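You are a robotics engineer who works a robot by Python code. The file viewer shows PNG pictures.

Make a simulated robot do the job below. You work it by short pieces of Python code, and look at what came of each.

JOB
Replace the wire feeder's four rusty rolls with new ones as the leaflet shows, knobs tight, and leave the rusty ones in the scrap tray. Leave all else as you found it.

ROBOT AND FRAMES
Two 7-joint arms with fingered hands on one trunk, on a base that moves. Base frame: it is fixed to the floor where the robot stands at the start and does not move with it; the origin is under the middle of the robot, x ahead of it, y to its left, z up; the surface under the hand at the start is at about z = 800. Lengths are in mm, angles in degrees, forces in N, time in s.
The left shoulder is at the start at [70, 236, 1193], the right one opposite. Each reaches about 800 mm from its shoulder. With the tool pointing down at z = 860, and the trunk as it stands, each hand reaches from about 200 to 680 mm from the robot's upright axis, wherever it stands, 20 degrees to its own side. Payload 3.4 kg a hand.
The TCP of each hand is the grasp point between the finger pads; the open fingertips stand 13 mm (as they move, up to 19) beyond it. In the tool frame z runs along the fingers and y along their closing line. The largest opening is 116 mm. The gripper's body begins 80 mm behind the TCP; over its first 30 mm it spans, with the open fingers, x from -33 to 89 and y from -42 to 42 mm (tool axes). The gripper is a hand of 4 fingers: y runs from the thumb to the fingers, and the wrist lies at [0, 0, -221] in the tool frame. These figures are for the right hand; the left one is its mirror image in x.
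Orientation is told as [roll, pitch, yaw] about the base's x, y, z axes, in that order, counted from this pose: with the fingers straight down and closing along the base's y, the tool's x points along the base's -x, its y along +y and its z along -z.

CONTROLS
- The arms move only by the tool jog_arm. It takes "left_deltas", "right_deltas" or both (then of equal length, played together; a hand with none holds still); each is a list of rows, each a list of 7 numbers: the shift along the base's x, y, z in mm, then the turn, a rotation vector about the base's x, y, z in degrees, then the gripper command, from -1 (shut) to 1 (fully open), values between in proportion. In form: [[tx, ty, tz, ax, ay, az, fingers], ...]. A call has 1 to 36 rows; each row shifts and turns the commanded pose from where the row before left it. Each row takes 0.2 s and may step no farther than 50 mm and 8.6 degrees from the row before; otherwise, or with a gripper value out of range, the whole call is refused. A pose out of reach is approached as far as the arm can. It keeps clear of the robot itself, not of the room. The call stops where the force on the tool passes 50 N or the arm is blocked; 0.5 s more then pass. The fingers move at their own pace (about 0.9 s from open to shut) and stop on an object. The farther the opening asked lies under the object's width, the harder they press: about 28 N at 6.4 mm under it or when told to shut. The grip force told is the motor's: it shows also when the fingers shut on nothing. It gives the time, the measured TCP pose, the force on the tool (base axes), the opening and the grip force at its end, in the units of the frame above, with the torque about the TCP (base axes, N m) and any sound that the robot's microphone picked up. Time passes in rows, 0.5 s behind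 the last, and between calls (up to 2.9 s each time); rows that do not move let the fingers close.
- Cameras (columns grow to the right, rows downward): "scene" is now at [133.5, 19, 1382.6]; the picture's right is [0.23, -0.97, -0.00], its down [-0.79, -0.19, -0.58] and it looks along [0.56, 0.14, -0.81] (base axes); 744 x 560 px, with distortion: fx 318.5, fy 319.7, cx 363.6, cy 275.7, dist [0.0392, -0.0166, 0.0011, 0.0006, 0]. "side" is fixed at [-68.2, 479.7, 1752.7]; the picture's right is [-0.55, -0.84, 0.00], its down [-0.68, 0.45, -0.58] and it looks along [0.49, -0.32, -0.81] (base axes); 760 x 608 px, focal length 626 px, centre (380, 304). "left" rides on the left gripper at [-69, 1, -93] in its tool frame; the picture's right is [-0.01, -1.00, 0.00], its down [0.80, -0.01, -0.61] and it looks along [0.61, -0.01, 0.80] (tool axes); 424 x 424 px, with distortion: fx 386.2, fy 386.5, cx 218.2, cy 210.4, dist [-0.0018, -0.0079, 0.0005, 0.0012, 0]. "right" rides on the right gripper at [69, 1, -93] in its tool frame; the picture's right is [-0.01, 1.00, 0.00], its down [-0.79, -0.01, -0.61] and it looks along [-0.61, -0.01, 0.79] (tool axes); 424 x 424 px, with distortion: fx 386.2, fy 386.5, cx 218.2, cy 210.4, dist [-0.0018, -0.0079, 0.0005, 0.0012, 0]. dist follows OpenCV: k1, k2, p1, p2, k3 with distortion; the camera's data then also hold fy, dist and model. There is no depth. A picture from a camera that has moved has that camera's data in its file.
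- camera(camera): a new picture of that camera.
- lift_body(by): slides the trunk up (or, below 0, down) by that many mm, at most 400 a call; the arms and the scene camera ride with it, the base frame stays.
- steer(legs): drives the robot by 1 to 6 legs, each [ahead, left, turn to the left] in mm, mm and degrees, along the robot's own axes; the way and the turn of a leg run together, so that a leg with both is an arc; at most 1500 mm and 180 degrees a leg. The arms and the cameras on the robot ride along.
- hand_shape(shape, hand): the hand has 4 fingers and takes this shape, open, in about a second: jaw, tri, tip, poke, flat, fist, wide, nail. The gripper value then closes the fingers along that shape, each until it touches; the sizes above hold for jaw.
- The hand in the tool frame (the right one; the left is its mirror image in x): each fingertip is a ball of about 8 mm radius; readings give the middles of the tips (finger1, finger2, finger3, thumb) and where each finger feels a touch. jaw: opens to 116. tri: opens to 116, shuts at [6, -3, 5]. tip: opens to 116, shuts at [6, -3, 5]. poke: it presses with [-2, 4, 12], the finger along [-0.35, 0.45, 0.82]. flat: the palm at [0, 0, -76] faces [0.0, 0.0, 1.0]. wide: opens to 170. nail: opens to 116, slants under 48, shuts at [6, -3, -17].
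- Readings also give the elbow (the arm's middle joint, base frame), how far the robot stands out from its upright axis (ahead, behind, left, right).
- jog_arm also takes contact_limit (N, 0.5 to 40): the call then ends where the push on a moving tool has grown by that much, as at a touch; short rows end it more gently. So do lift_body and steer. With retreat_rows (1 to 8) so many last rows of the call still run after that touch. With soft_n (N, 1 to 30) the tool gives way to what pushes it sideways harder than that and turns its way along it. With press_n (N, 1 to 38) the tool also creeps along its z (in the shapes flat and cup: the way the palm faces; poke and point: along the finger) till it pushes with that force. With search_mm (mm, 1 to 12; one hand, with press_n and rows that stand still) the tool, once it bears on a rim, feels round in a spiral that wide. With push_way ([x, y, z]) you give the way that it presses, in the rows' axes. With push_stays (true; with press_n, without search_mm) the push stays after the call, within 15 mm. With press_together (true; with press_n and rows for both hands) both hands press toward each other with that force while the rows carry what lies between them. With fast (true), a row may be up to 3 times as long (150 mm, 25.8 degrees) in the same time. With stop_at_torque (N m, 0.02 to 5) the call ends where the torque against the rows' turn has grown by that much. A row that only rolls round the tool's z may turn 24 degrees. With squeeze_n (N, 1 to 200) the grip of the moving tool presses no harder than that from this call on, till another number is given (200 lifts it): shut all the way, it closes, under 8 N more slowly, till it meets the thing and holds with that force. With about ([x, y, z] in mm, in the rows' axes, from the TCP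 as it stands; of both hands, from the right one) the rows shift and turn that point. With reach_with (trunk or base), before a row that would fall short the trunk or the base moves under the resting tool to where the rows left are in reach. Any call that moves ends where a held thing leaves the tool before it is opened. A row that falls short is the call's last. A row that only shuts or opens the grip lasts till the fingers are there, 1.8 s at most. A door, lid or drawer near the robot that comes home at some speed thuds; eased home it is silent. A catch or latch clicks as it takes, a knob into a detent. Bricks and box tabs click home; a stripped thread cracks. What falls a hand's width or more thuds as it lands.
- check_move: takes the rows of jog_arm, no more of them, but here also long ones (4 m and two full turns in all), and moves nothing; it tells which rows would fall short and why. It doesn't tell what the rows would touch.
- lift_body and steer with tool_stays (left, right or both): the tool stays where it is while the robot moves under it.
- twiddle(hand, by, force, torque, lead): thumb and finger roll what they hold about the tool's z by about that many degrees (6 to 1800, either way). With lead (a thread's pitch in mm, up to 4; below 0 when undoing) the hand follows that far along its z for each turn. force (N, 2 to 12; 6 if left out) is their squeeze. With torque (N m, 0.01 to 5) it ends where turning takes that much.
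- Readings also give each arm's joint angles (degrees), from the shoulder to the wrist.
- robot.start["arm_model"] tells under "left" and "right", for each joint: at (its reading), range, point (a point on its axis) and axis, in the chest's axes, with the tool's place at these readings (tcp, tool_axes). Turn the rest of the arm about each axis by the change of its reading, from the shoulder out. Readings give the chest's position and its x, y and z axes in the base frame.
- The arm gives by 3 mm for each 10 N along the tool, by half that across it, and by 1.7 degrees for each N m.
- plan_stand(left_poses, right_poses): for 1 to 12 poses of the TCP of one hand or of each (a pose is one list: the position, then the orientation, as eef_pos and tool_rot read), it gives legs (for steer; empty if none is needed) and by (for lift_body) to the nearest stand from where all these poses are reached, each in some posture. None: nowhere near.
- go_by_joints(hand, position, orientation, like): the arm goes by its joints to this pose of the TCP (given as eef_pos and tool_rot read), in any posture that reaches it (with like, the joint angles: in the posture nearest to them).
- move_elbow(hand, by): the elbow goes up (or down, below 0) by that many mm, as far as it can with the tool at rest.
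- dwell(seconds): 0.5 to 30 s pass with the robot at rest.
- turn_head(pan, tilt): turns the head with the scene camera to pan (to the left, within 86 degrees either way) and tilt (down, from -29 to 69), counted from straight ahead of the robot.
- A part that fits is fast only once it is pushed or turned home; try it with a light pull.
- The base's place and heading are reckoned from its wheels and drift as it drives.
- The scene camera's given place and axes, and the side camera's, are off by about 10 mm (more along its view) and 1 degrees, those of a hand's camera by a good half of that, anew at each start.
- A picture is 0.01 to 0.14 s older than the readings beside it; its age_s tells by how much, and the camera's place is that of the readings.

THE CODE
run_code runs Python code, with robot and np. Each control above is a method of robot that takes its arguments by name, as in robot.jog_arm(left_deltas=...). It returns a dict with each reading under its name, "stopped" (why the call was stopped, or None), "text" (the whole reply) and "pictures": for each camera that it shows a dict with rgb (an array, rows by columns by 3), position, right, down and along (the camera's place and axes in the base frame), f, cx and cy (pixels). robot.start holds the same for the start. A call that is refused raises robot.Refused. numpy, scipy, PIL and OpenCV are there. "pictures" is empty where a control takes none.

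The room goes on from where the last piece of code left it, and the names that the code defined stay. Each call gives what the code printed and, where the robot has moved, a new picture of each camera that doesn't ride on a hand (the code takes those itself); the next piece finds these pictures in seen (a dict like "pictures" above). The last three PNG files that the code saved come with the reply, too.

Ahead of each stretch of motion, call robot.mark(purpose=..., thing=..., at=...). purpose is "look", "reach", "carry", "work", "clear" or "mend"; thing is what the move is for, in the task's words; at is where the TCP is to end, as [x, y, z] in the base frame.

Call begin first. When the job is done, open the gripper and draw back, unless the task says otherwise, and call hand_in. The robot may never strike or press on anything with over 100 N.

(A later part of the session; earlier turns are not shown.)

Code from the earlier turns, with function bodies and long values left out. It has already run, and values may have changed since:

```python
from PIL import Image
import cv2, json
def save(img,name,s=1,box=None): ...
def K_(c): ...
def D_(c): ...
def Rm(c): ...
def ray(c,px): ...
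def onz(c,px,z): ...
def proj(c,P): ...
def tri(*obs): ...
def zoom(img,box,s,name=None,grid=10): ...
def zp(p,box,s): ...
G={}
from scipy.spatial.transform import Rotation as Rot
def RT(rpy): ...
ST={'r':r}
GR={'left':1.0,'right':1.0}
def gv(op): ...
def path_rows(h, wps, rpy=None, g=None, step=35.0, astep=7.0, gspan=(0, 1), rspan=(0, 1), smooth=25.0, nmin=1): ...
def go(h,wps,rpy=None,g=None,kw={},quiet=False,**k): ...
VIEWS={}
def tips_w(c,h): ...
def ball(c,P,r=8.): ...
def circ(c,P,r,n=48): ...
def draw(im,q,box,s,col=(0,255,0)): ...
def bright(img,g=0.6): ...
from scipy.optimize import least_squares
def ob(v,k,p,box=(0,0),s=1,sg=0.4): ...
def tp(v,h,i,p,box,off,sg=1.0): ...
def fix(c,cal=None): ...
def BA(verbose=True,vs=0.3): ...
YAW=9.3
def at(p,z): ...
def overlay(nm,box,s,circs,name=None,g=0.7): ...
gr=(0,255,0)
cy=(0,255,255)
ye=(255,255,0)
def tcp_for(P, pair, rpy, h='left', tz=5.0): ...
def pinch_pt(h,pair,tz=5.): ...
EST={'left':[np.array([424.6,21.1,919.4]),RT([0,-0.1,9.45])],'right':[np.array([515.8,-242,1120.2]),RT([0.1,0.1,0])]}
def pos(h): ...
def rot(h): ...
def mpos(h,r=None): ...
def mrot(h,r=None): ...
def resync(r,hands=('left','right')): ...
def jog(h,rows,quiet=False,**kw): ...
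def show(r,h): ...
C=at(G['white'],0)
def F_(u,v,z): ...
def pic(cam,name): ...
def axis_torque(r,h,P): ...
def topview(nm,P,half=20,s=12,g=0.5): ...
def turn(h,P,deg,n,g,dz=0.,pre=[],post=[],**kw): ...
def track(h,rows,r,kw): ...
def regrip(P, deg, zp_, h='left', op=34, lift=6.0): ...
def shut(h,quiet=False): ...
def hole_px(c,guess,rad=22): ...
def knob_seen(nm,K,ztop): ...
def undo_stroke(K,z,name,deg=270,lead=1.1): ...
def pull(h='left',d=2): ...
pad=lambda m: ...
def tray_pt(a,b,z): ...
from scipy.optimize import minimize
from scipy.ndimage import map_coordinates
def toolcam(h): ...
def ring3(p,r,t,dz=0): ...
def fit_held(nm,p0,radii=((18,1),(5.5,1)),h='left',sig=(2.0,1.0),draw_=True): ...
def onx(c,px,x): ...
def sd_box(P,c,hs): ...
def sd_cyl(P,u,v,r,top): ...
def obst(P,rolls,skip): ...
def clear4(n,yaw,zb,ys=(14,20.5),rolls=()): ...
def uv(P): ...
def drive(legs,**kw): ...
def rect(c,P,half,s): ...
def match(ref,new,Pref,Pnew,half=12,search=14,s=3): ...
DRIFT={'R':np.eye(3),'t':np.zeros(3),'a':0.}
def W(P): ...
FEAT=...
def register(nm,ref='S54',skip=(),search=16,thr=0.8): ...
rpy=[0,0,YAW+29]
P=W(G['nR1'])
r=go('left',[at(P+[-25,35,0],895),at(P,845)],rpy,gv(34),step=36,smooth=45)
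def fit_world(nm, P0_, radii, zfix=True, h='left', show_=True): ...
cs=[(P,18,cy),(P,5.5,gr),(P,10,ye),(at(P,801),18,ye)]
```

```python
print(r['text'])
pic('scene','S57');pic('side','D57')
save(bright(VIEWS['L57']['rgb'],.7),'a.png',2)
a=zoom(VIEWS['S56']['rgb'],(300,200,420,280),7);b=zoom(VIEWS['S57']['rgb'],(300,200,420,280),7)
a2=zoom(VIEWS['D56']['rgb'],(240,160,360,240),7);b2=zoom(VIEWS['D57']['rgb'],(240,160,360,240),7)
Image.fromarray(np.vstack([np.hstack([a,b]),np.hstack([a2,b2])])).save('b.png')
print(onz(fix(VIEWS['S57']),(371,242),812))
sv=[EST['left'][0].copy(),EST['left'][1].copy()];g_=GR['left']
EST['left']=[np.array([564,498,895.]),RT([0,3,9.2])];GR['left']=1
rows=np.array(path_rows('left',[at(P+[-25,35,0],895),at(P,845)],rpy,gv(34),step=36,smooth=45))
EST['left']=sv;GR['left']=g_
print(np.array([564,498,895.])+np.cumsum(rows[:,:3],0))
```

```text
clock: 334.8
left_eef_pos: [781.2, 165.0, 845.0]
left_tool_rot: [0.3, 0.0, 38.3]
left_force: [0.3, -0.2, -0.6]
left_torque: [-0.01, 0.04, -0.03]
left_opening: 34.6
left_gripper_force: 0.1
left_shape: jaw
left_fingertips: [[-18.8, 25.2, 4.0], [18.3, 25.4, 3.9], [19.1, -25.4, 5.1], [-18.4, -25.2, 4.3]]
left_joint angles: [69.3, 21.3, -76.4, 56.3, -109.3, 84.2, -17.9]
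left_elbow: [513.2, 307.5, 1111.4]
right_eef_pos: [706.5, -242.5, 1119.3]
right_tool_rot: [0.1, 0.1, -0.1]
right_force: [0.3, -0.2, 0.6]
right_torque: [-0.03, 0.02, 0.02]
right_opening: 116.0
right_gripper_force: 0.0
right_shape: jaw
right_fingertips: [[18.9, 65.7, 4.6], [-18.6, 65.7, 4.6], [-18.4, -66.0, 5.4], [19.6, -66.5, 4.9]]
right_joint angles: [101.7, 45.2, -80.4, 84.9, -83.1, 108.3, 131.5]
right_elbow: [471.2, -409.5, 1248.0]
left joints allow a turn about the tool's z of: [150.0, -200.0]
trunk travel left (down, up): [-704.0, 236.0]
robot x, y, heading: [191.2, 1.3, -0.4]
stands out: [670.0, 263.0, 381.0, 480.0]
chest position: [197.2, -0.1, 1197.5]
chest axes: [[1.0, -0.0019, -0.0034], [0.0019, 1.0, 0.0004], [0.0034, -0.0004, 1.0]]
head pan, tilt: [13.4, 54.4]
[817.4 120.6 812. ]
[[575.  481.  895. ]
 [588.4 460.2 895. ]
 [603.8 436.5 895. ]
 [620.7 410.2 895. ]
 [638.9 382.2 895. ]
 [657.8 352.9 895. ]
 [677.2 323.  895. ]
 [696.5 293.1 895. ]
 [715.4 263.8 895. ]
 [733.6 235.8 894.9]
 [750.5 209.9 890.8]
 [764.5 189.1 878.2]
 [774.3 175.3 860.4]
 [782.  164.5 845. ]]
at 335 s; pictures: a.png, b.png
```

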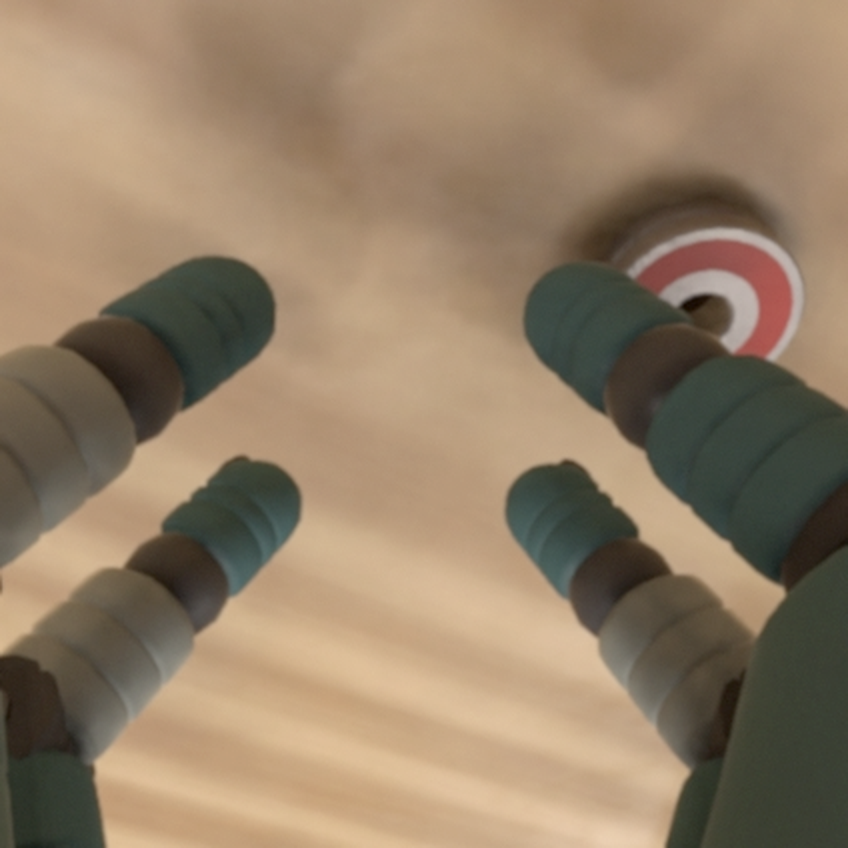

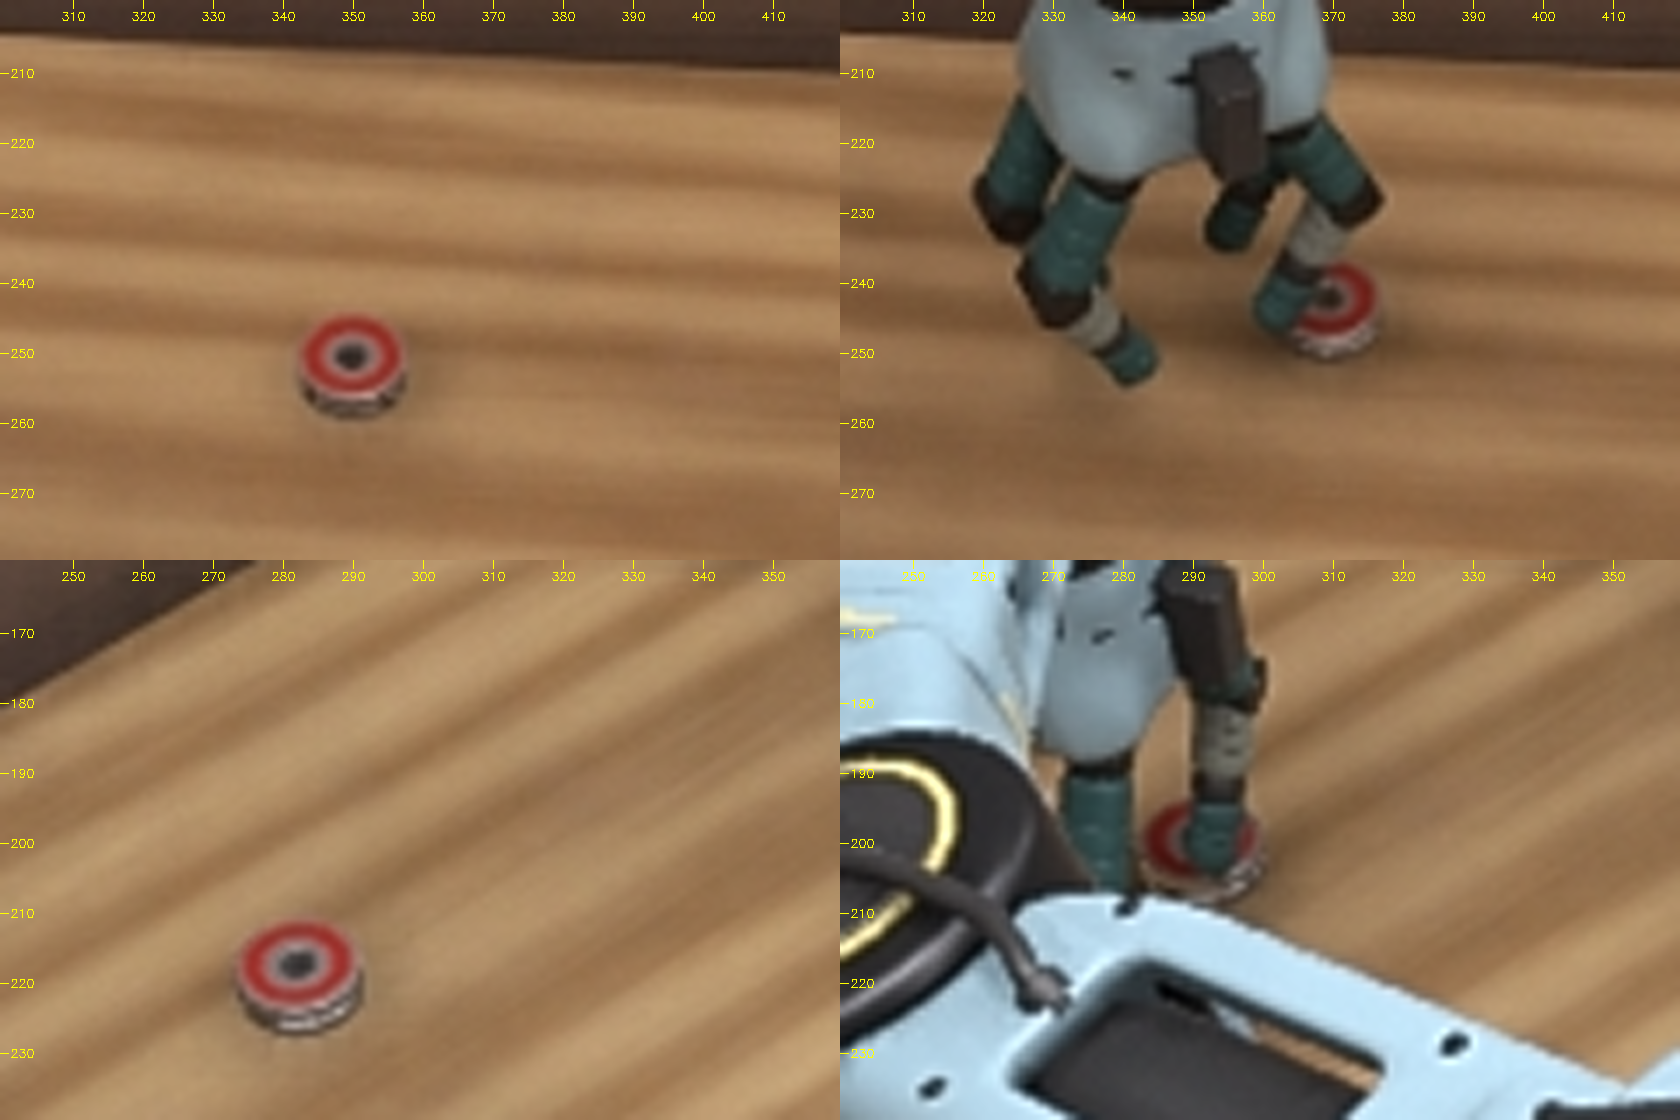

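```python
NEWR=((17.7,1),(15.4,1),(9.7,1),(5.5,.5))
P=fit_world('L57',[817.4,120.6,812.5],NEWR);print(P)
overlay('L57',(290,80,424,214),8,[(P,r_,gr) for r_,w in NEWR],'a.png')
print(robot.check_move(left_deltas=path_rows('left',[at(P,850),at(P,813)],rpy,gv(34),step=10))['text'])
```

```text
[825.  124.2 812.5]
left hand would fall short: row 7, 8, 10 (row 7: the arm is stretched; short by 5.0 mm and 0.0 degrees; the last pose is in reach with the trunk moved by -50.0 mm; with reach_with the robot looks for a place from which the rows are in reach)
left fingertips at the last pose, as now bent (base frame): [[823.0, 156.0, 809.0], [793.0, 132.0, 809.0], [825.0, 93.0, 808.0], [854.0, 116.0, 809.0]]
at 335 s; pictures: scene, side, a.png
```

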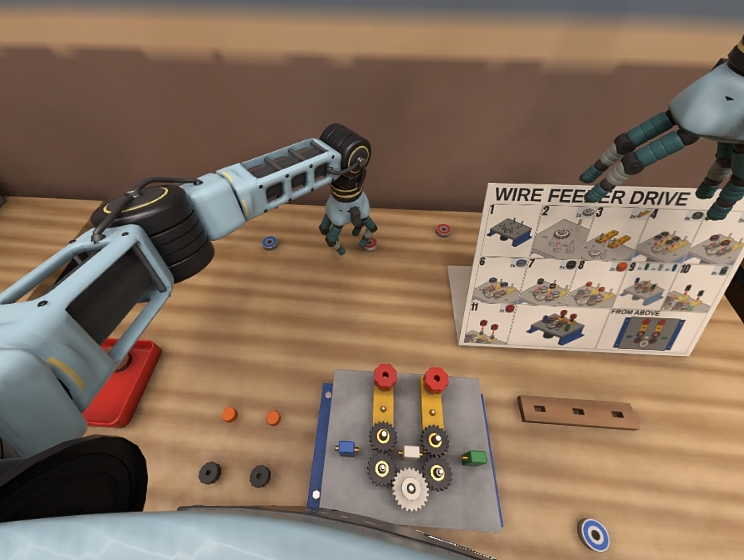

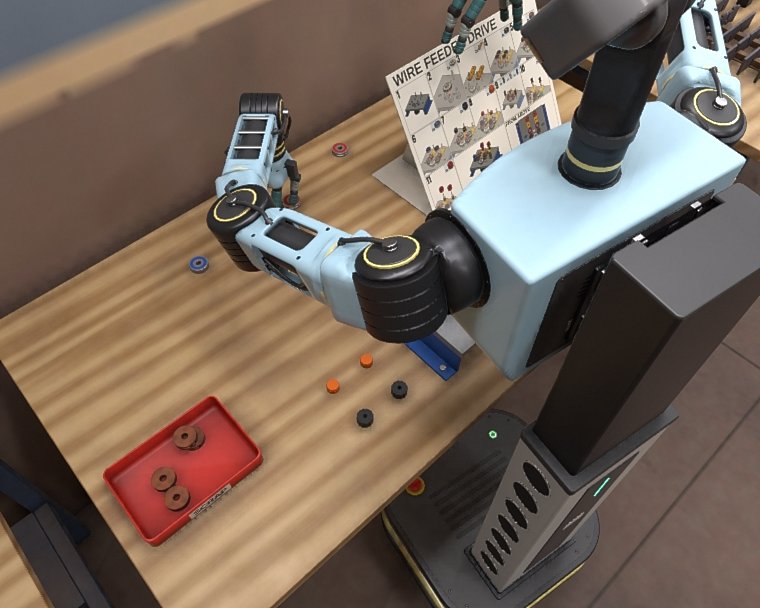

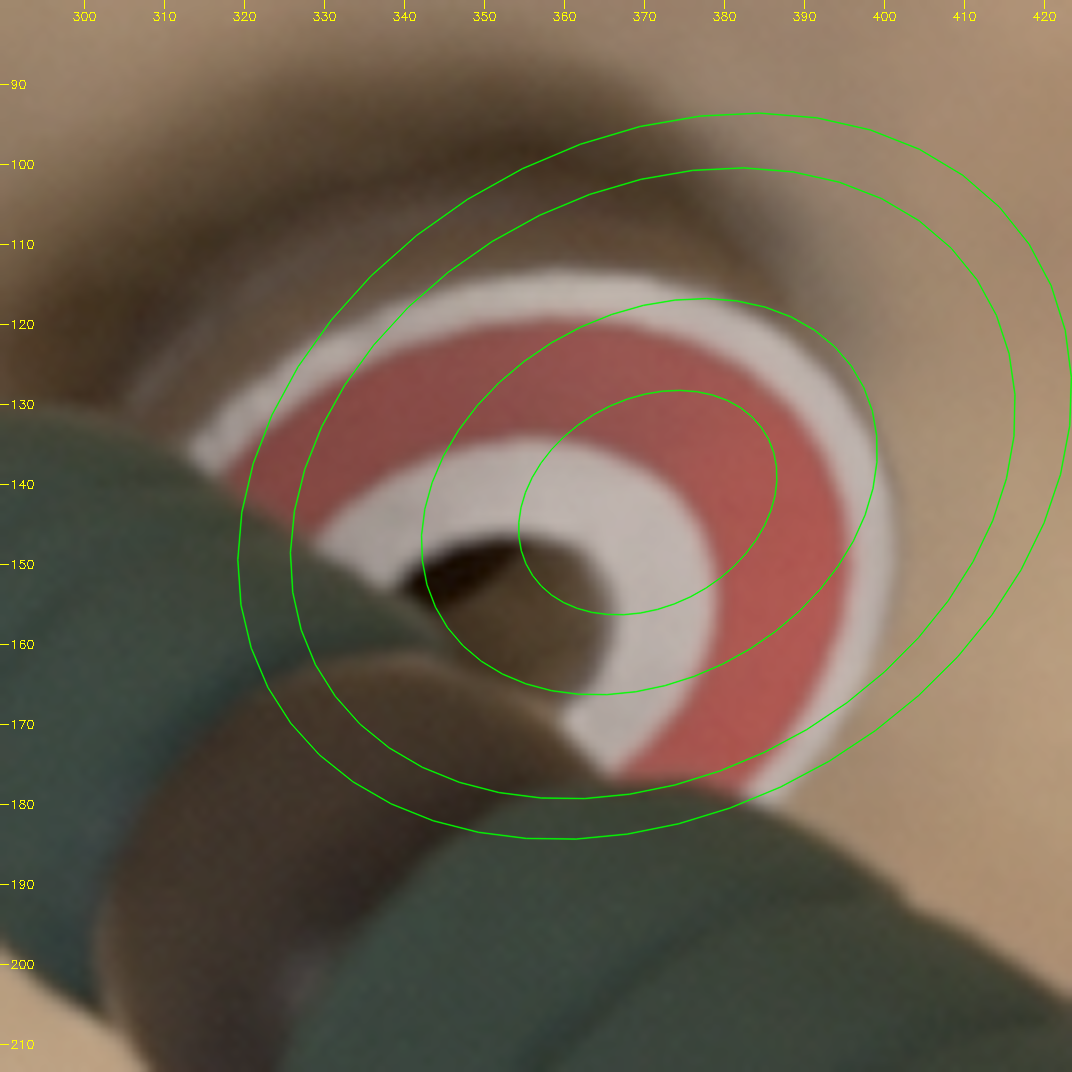

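```python
P=onz(fix(VIEWS['L57']),(350.3,160),812.5);print(P)
overlay('L57',(290,80,424,214),8,[(P,r_,gr) for r_,w in NEWR],'a.png')
print(robot.check_move(left_deltas=path_rows('left',[at(P,850),at(P,813)],rpy,gv(34),step=10))['text'])
```

```text
[816.  124.1 812.5]
left hand would fall short: row 9 (row 9: the arm is stretched; short by 8.0 mm and 0.0 degrees; the last pose is in reach with the trunk moved by -50.0 mm; with reach_with the robot looks for a place from which the rows are in reach)
left fingertips at the last pose, as now bent (base frame): [[814.0, 156.0, 809.0], [785.0, 132.0, 809.0], [816.0, 93.0, 808.0], [845.0, 116.0, 809.0]]
at 335 s; pictures: scene, side, a.png
```

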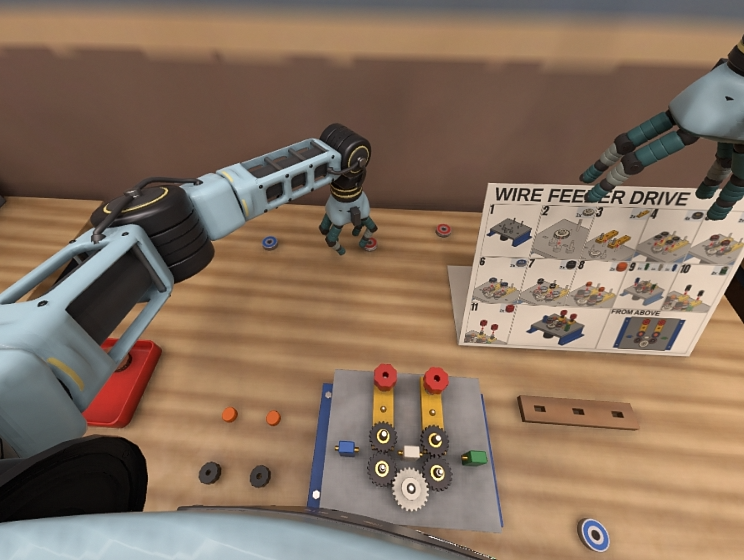

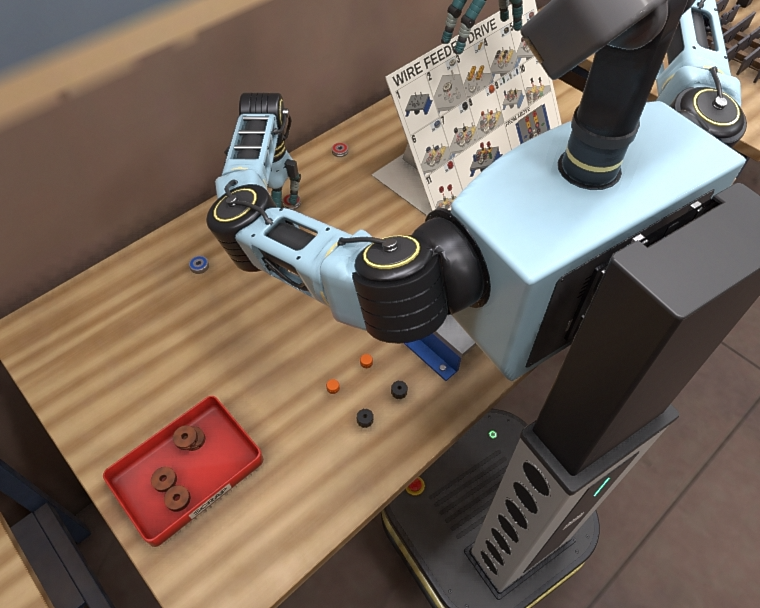

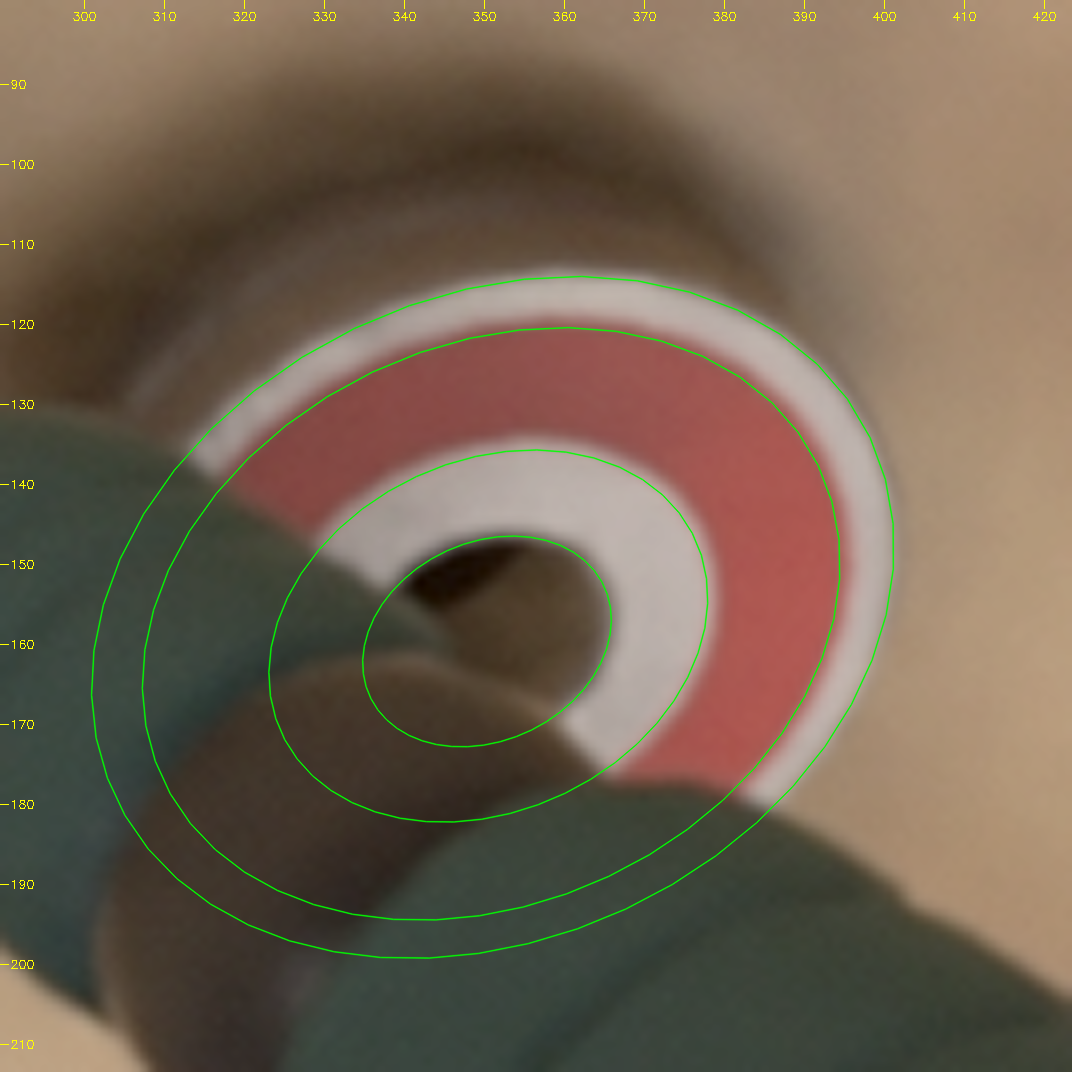

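```python
NEWR=((17.8,.7),(15.8,1),(10.0,1),(5.5,.5))
d=P-pos('left');print(d)
robot.mark(purpose='mend',thing='first new red roll',at=at(P,813).tolist())
r=drive([[float(d[0]),float(d[1]),0]])
pic('left','L58')
def ring_guess(nm,col):
    im=VIEWS[nm]['rgb'].astype(float);Rr,Gg,Bb=im[...,0],im[...,1],im[...,2]
    m=((Rr>1.55*Gg)&(Gg<1.15*Bb)&(Rr>50)) if col=='red' else ((Bb>1.35*Rr)&(Bb>1.15*Gg)&(Bb>50))
    n,lab,st,cen=cv2.connectedComponentsWithStats(m.astype(np.uint8))
    k=1+np.argmax(st[1:,4]/(1+(np.linalg.norm(cen[1:]-[205,185],axis=1)/60)**4))
    x,y,w,h_,a=st[k];return np.array([x+w/2-.5,y+h_/2-.5]),a
def fit_world(nm,P0_,radii,zfix=True):
    c=fix(VIEWS[nm]);img=VIEWS[nm]['rgb'].astype(np.float32);t=np.linspace(0,2*np.pi,72,endpoint=False)
    p=np.array(P0_,float)
    for sg in (1.8,1.0):
        B=np.log(cv2.GaussianBlur(img,(0,0),sg)+8)
        def sc(x):
            pp=np.r_[x[:2],p[2] if zfix else x[2],0,0];s=0
            for r_,w in radii:
                a=proj(c,ring3(pp,r_+.3,t));b=proj(c,ring3(pp,r_-.3,t))
                d=sum((map_coordinates(B[...,k],a.T[::-1],order=1,mode='nearest')-map_coordinates(B[...,k],b.T[::-1],order=1,mode='nearest'))**2 for k in range(3))
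                s+=w*np.mean(np.sqrt(np.sqrt(d+1e-5)))
            return -s
        n=2 if zfix else 3
        starts=[p[:n]+np.r_[dx,dy,0][:n] for dx in (-1,1) for dy in (-1,1)] if sg>1.5 else [p[:n]]
        best=min((minimize(sc,q,method='Nelder-Mead',options=dict(initial_simplex=np.vstack([q,q+.7*np.eye(n)]),xatol=.02,fatol=1e-5)) for q in starts),key=lambda s:s.fun)
        p[:n]=best.x
    return p
px,a=ring_guess('L58','red');P=fit_world('L58',onz(fix(VIEWS['L58']),px,812.5),NEWR);print(px,a,P,fit_world('L58',P,NEWR,False),pos('left'))
overlay('L58',(100,60,320,260),5,[(P,r_,gr) for r_,w in NEWR],'a.png');
```

```text
[ 34.2 -40.5 -32.5]
left e [-0.3 -2.2  0.6]
right e [-1.1 -2.7  0.7]
base [225.7 -40.   -0. ] None chest [230.7, -40.5, 1196.6]
t 336.6 stop None | left pos [814.9, 125.2, 845.6] rot [0.0, 0.2, 38.3] F [-0.3, -0.2, -0.5] T [0.03, -0.01, 0.03] open 34.6 grip 0.1
   tips [[-18.8, 25.2, 4.0], [18.3, 25.4, 3.9], [19.1, -25.4, 5.1], [-18.4, -25.2, 4.3]] J [69.2, 21.5, -76.3, 56.4, -109.3, 84.0, -18.0]
[205. 159.] 2919 [815.6 126.2 812.5] [815.6 126.2 812.5] [815.1 126.5 845.2]
at 337 s; pictures: scene, side, a.png
```

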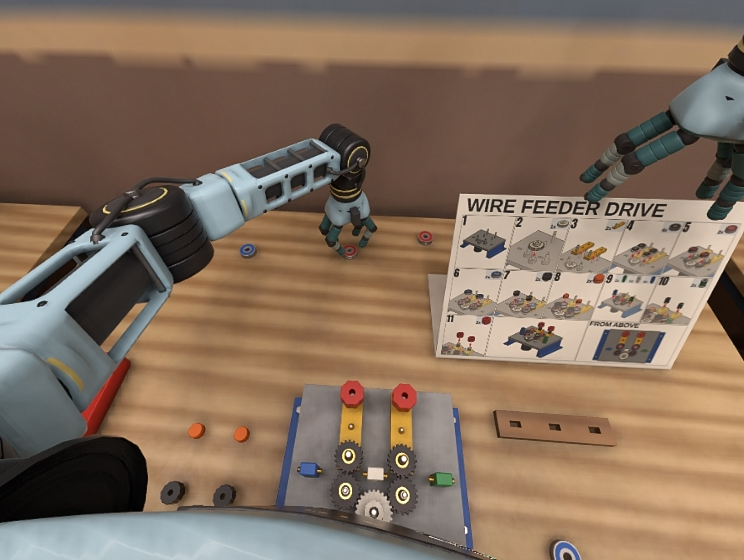

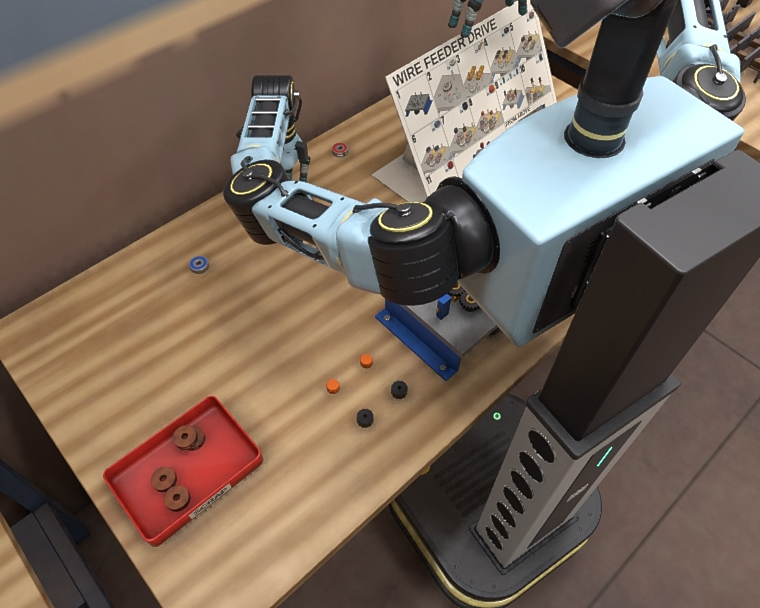

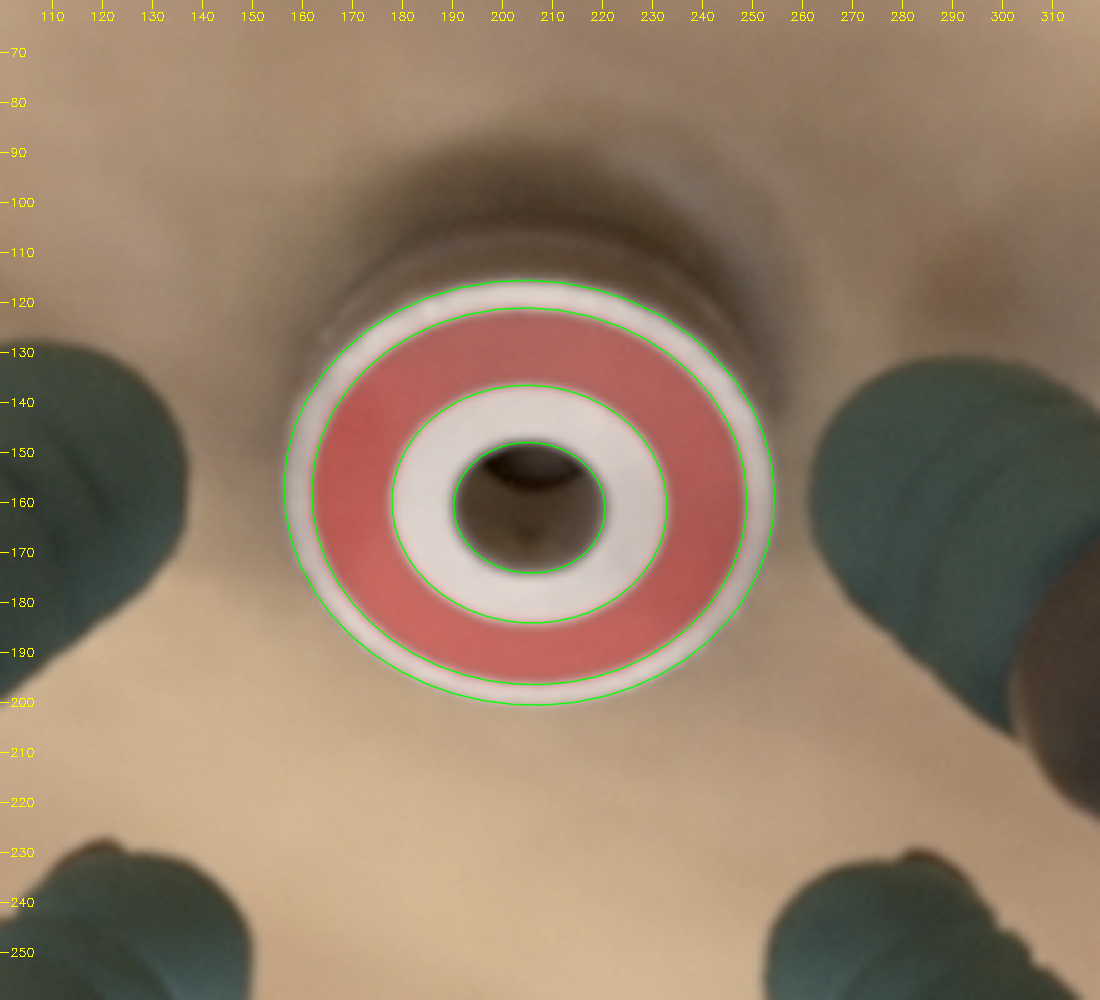

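```python
robot.mark(purpose='reach',thing='first new red roll',at=at(P,814).tolist())
rows=path_rows('left',[at(P,819)],rpy,step=10)+[[0,0,-1.5,0,0,0,GR['left']]]*5
r=jog('left',rows,contact_limit=3)
r=jog('left',[[0,0,0,0,0,0,-1]]*3,squeeze_n=12)
pic('left','L59')
robot.mark(purpose='carry',thing='first new red roll',at=[369,12,913])
r=jog('left',[[0,0,4,0,0,0,-1],[0,0,10,0,0,0,-1],[0,0,16,0,0,0,-1]])
pic('left','L60')
ims=[]
for nm in ('L59','L60'):
    p,im=fit_held(nm,[0,0,1,0,0],radii=NEWR,sig=(1.8,1.));print(nm,p);ims.append(im)
Image.fromarray(np.hstack(ims)).save('a.png');save(VIEWS['L60']['rgb'],'b.png',2)
```

```text
t 339.4 stop stopped in row 9 (left hand): the force on the tool changed by as much as was asked; the commanded pose now lies on the row's line, as far along as the tool got | left pos [816.2, 124.3, 813.8] rot [0.0, 0.1, 38.3] F [-0.6, 0.0, 0.8] T [-0.01, -0.04, -0.01] open 33.7 grip 0.1
   tips [[-18.8, 25.2, 4.0], [18.3, 25.4, 3.9], [19.1, -25.4, 4.1], [-18.0, -25.5, 5.1]] J [67.0, 19.3, -77.3, 51.8, -110.1, 80.2, -19.8]
   > left_touch: [-, -, -, [-21.1, -26.9, 14.4]]
   > stopped in row 9 (left hand): the force on the tool changed by as much as was asked; the commanded pose now lies on the row's line, as far along as the tool got
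   err [ 0.6 -1.9  2.3] est [815.7 125.7 813.8]
t 341.0 stop None | left pos [816.4, 125.3, 813.8] rot [0.1, 0.2, 38.3] F [-0.3, -0.4, -0.5] T [0.04, 0.03, 0.01] open 16.5 grip 12.3
   tips [[-19.2, 12.4, 2.5], [19.5, 14.8, 3.9], [19.3, -14.3, 3.2], [-18.6, -12.1, 2.6]] J [66.9, 19.2, -77.3, 51.6, -110.0, 80.2, -19.9]
   > left_mean force: [0.19, -0.13, 0.35]
   > left_touch: [[-13.9, 10.1, 3.4], [15.4, 12.0, 4.3], [13.9, -11.5, 3.8], [-14.2, -9.9, 2.3]]
   > right_mean force: [0.01, 0.04, -0.24]
   err [ 0.7 -0.4  0. ] est [815.9 125.6 813.8]
t 342.1 stop None | left pos [815.9, 124.6, 844.0] rot [0.0, 0.2, 38.3] F [0.6, -0.8, -1.2] T [-0.03, -0.01, 0.0] open 16.3 grip 11.9
   tips [[-19.2, 12.4, 2.5], [19.5, 14.8, 3.9], [19.3, -14.3, 3.2], [-19.7, -12.2, 3.1]] J [69.2, 21.4, -76.6, 56.1, -109.1, 83.7, -18.1]
   > left_touch: [[-13.8, 10.2, 3.0], [14.8, 12.2, 3.9], [13.4, -11.1, 4.0], [-14.8, -10.3, 2.4]]
   err [-0.  -1.   0.2] est [815.9 125.4 843.8]
L59 [-0.6  0.5 -0.5  0.2 -1.2]
L60 [ 0.1  0.5  0.3  0.1 -0.3]
at 342 s; pictures: scene, side, a.png, b.png
```

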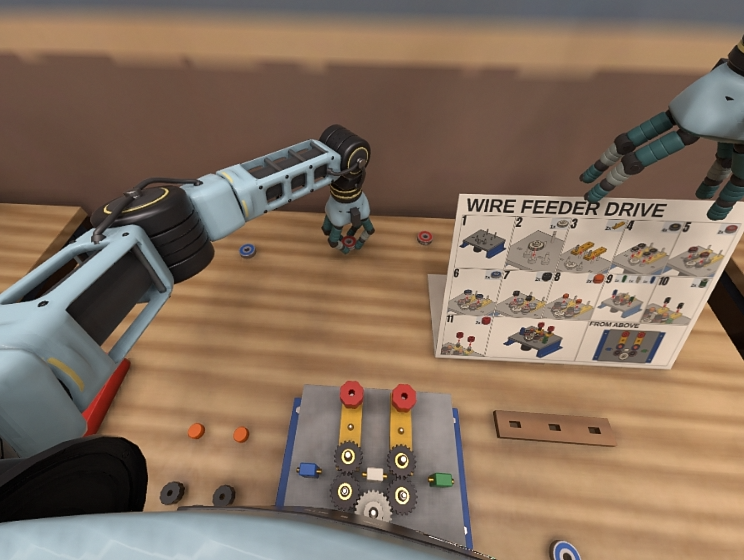

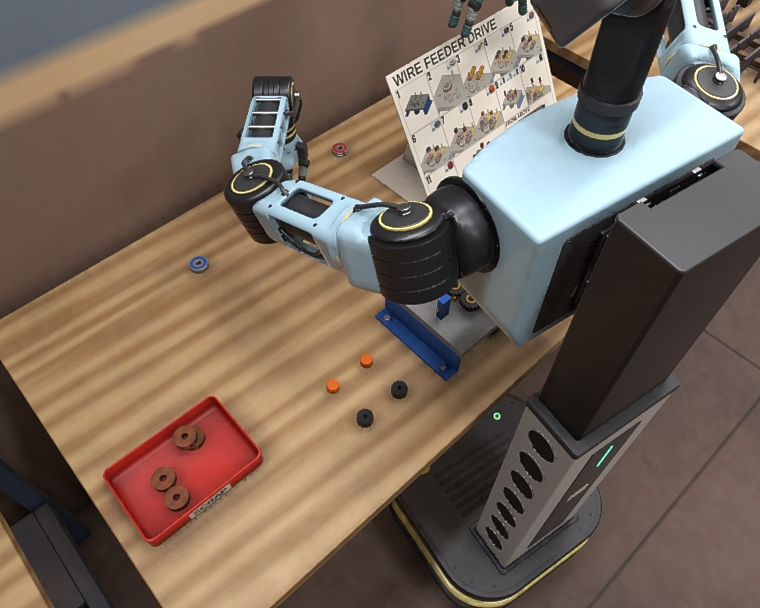

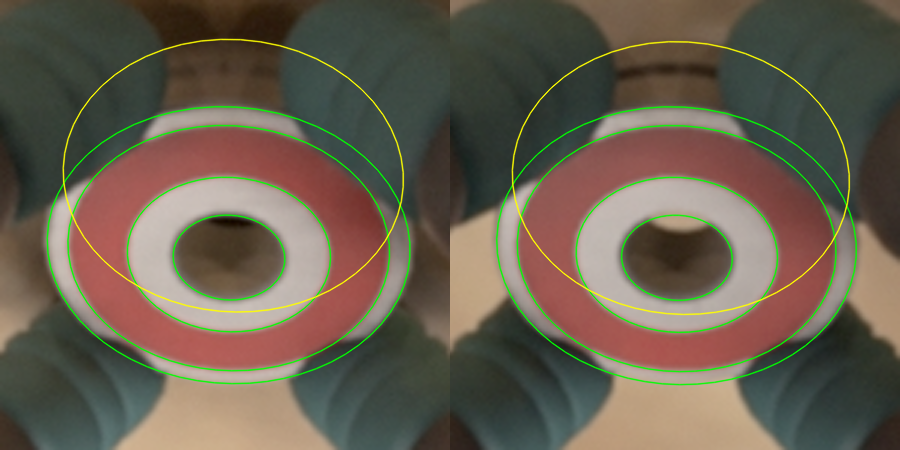

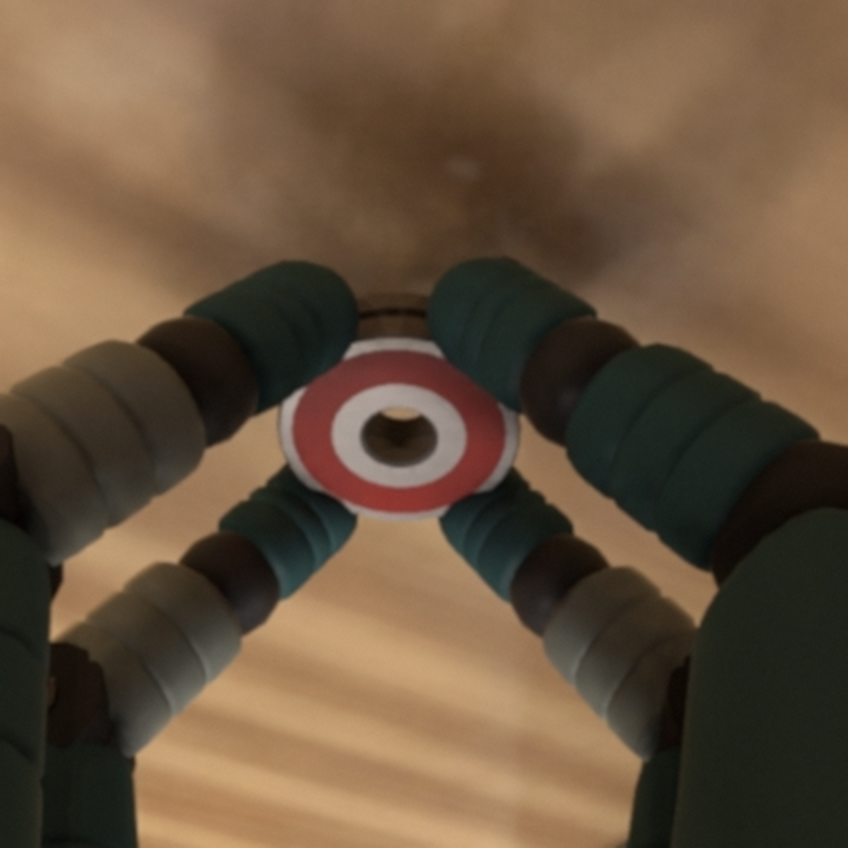

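```python
b=np.array(ST['r']['robot x, y, heading']);A2=np.array([40.,-60.])
back=A2-b[:2]
T=at(G['bkL'],990)-np.r_[back,0]
p=pos('left')
r=go('left',[at(p+[-25,-5,0],930),T+[90,30,0],T],rpy,step=34,smooth=50,quiet=True)
r=drive([[float(back[0]),float(back[1]),0]])
pic('left','L61');pic('scene','S61')
register('S61',skip=('nR1',))
p_,im=fit_held('L61',[0,0.5,0.5,0,0],radii=NEWR,sig=(1.8,1.));print(p_)
def feeder_circles(rolls=()):
    cs=[]
    for k in ('bkL','bkR'): cs+=[(W(at(G[k],913.5)),2.5,gr),(W(at(G[k],893)),7.7,cy)]
    for k in ('orL','orR'): cs+=[(W(at(G[k],912.5)),3.3,gr),(W(at(G[k],893)),7.7,cy)]
    cs+=[(W(at(G['gear'],900)),11.7,gr),(W(G['redL']),4,gr),(W(G['redR']),4,gr)]
    return cs
overlay('L61',(0,0,424,300),4,feeder_circles(),'a.png');
```

```text
left e [-2.6 -0.3 -0. ]
right e [-3.8 -1.4  1.5]
base [ 42.5 -62.3   0.4] None chest [43.9, -61.7, 1198.4]
t 347.0 stop None | left pos [368.7, 11.5, 990.0] rot [-0.1, 0.0, 38.5] F [-0.8, 0.1, -0.5] T [0.0, 0.0, -0.03] open 16.1 grip 12.0
   tips [[-19.2, 12.4, 2.5], [19.5, 14.8, 3.9], [19.3, -14.3, 3.2], [-19.7, -12.2, 3.1]] J [77.8, 35.3, -76.3, 128.7, -93.9, 101.2, 40.1]
   > left_touch: [[-13.9, 10.4, 3.4], [14.9, 10.6, 2.8], [14.6, -10.2, 3.8], [-14.5, -8.7, 2.8]]
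drift deg 0.07 at feeder [0.2 0.3 0. ]
[(('green', 0.95), [0.5, -0.6]), (('gear', 0.9), [0.2, 0.0]), (('h1', 0.98), [-0.1, 0.1]), (('h2', 0.99), [-0.1, -0.1]), (('h3', 0.98), [-0.2, 0.1]), (('nR2', 0.93), [-0.1, 0.2]), (('nB2', 0.97), [-0.0, 0.0])]
[-0.3  0.1 -0.3 -0.3 -1.2]
at 347 s; pictures: scene, side, a.png
```

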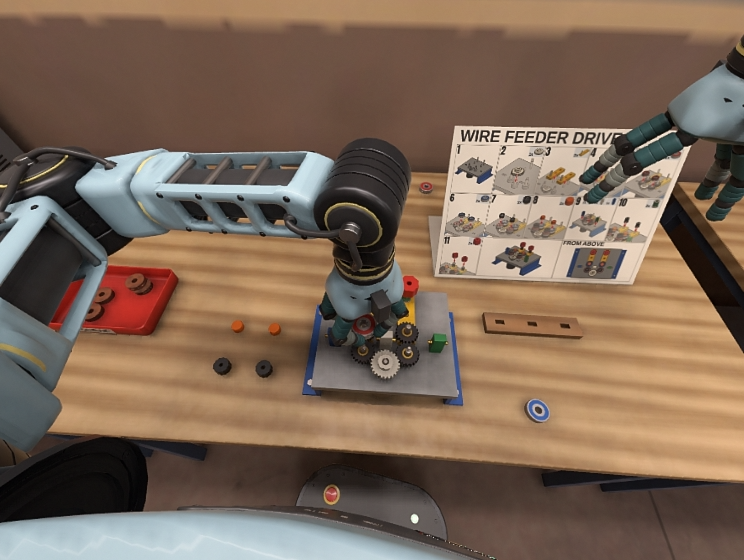

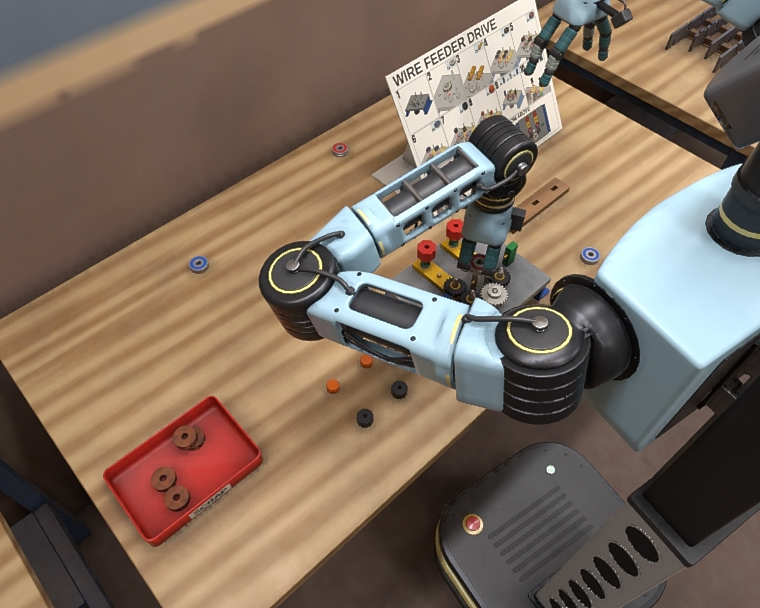

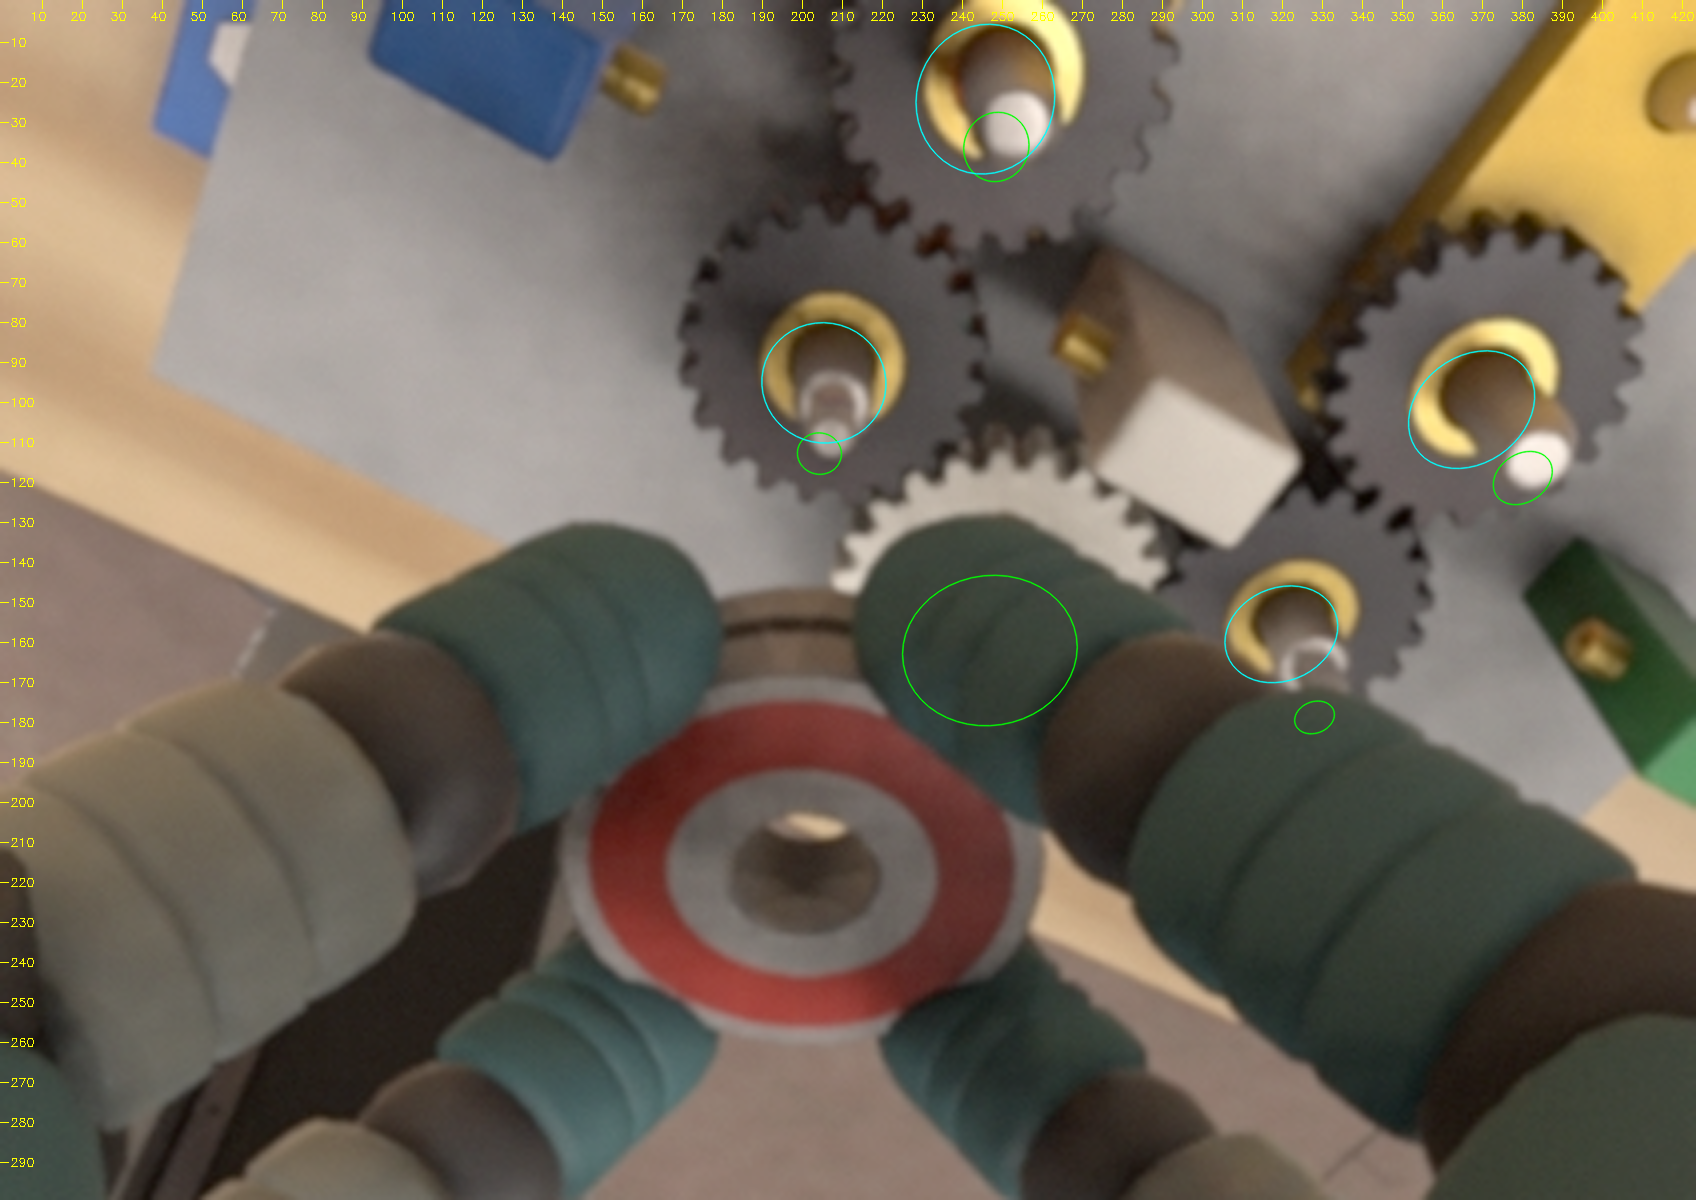

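```python
FP={'pLt':at(G['orL'],912.5),'pRt':at(G['orR'],912.5),'sLt':at(G['bkL'],913.5),'sRt':at(G['bkR'],913.5),
    'pLh':at(G['orL'],893),'pRh':at(G['orR'],893),'sLh':at(G['bkL'],893),'sRh':at(G['bkR'],893),
    'white':G['white'],'blue':G['blue'],'green':G['green'],'redL':G['redL'],'redR':G['redR'],'gear':G['gear'],'cNL':G['cNL'],'cNR':G['cNR'],'cFL':G['cFL'],'cFR':G['cFR']}
def solve_off(nm,obs,s,target,box=(0,0),sz=1.5):
    c=fix(VIEWS[nm]);ks=list(obs);px=np.array([zp(obs[k],box,s) for k in ks]);X=np.array([W(FP[k]) for k in ks]);Tg=W(target)
    def mv(x,X): return (X-c['position'])@Rot.from_rotvec(x[3:],degrees=True).as_matrix().T+c['position']+x[:3]
    f=lambda x:np.r_[((proj(c,mv(x,X))-px)/0.8).ravel(),x[:2]/4,x[2]/sz,x[3:5]/.15,x[5]/.4]
    s_=least_squares(f,np.zeros(6));x=s_.x
    print('fit',x.round(2).tolist(),{k:e.round(1).tolist() for k,e in zip(ks,proj(c,mv(x,X))-px)})
    out=mv(x,Tg[None])[0];print('target',out,'shift',out-Tg);return out
Tg=solve_off('L61',{'pLt':(1017,124),'pRt':(1538,458),'sLt':(827,437),'sLh':(833,362),'sRh':(1298,614),'pRh':(1484,388),'pLh':(1003,78),'white':(1198,463),'cNL':(151,372)},4,FP['sLt'])
held=np.array([0,0.2,12.])
def tcp_held(Pb,rpy,held): return np.array(Pb,float)-RT(rpy)@held
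rpy=[0,0,YAW+29]
T=tcp_held(at(Tg,928),rpy,held)
r=go('left',[T],rpy,step=18)
pic('left','L62')
overlay('L62',(0,0,424,300),4,feeder_circles(),'a.png');
```

```text
fit [2.16, 0.02, -1.16, 0.02, -0.11, 0.12] {'pLt': [-1.1, -0.2], 'pRt': [0.1, -0.3], 'sLt': [1.8, -1.1], 'sLh': [1.1, 0.7], 'sRh': [-0.9, 0.8], 'pRh': [0.5, 0.7], 'pLh': [-0.7, 0.2], 'white': [-0.0, -0.6], 'cNL': [-0.9, 0.2]}
target [371.8  12.  912.2] shift [ 2.6 -0.1 -1.3]
t 348.4 stop None | left pos [370.9, 12.5, 938.9] rot [0.2, 0.1, 38.1] F [0.2, 0.5, -1.0] T [-0.03, -0.02, 0.03] open 16.1 grip 12.3
   tips [[-19.2, 12.4, 2.5], [19.5, 14.8, 3.9], [19.3, -14.3, 3.2], [-19.7, -12.2, 3.1]] J [72.9, 36.4, -82.0, 128.0, -102.3, 96.6, 37.9]
   > left_touch: [[-13.0, 10.4, 3.0], [15.1, 11.1, 2.5], [13.4, -10.7, 4.1], [-15.1, -8.8, 3.2]]
   err [-1.   0.7 -1.1] est [371.7  12.  939.7]
at 348 s; pictures: scene, side, a.png
```

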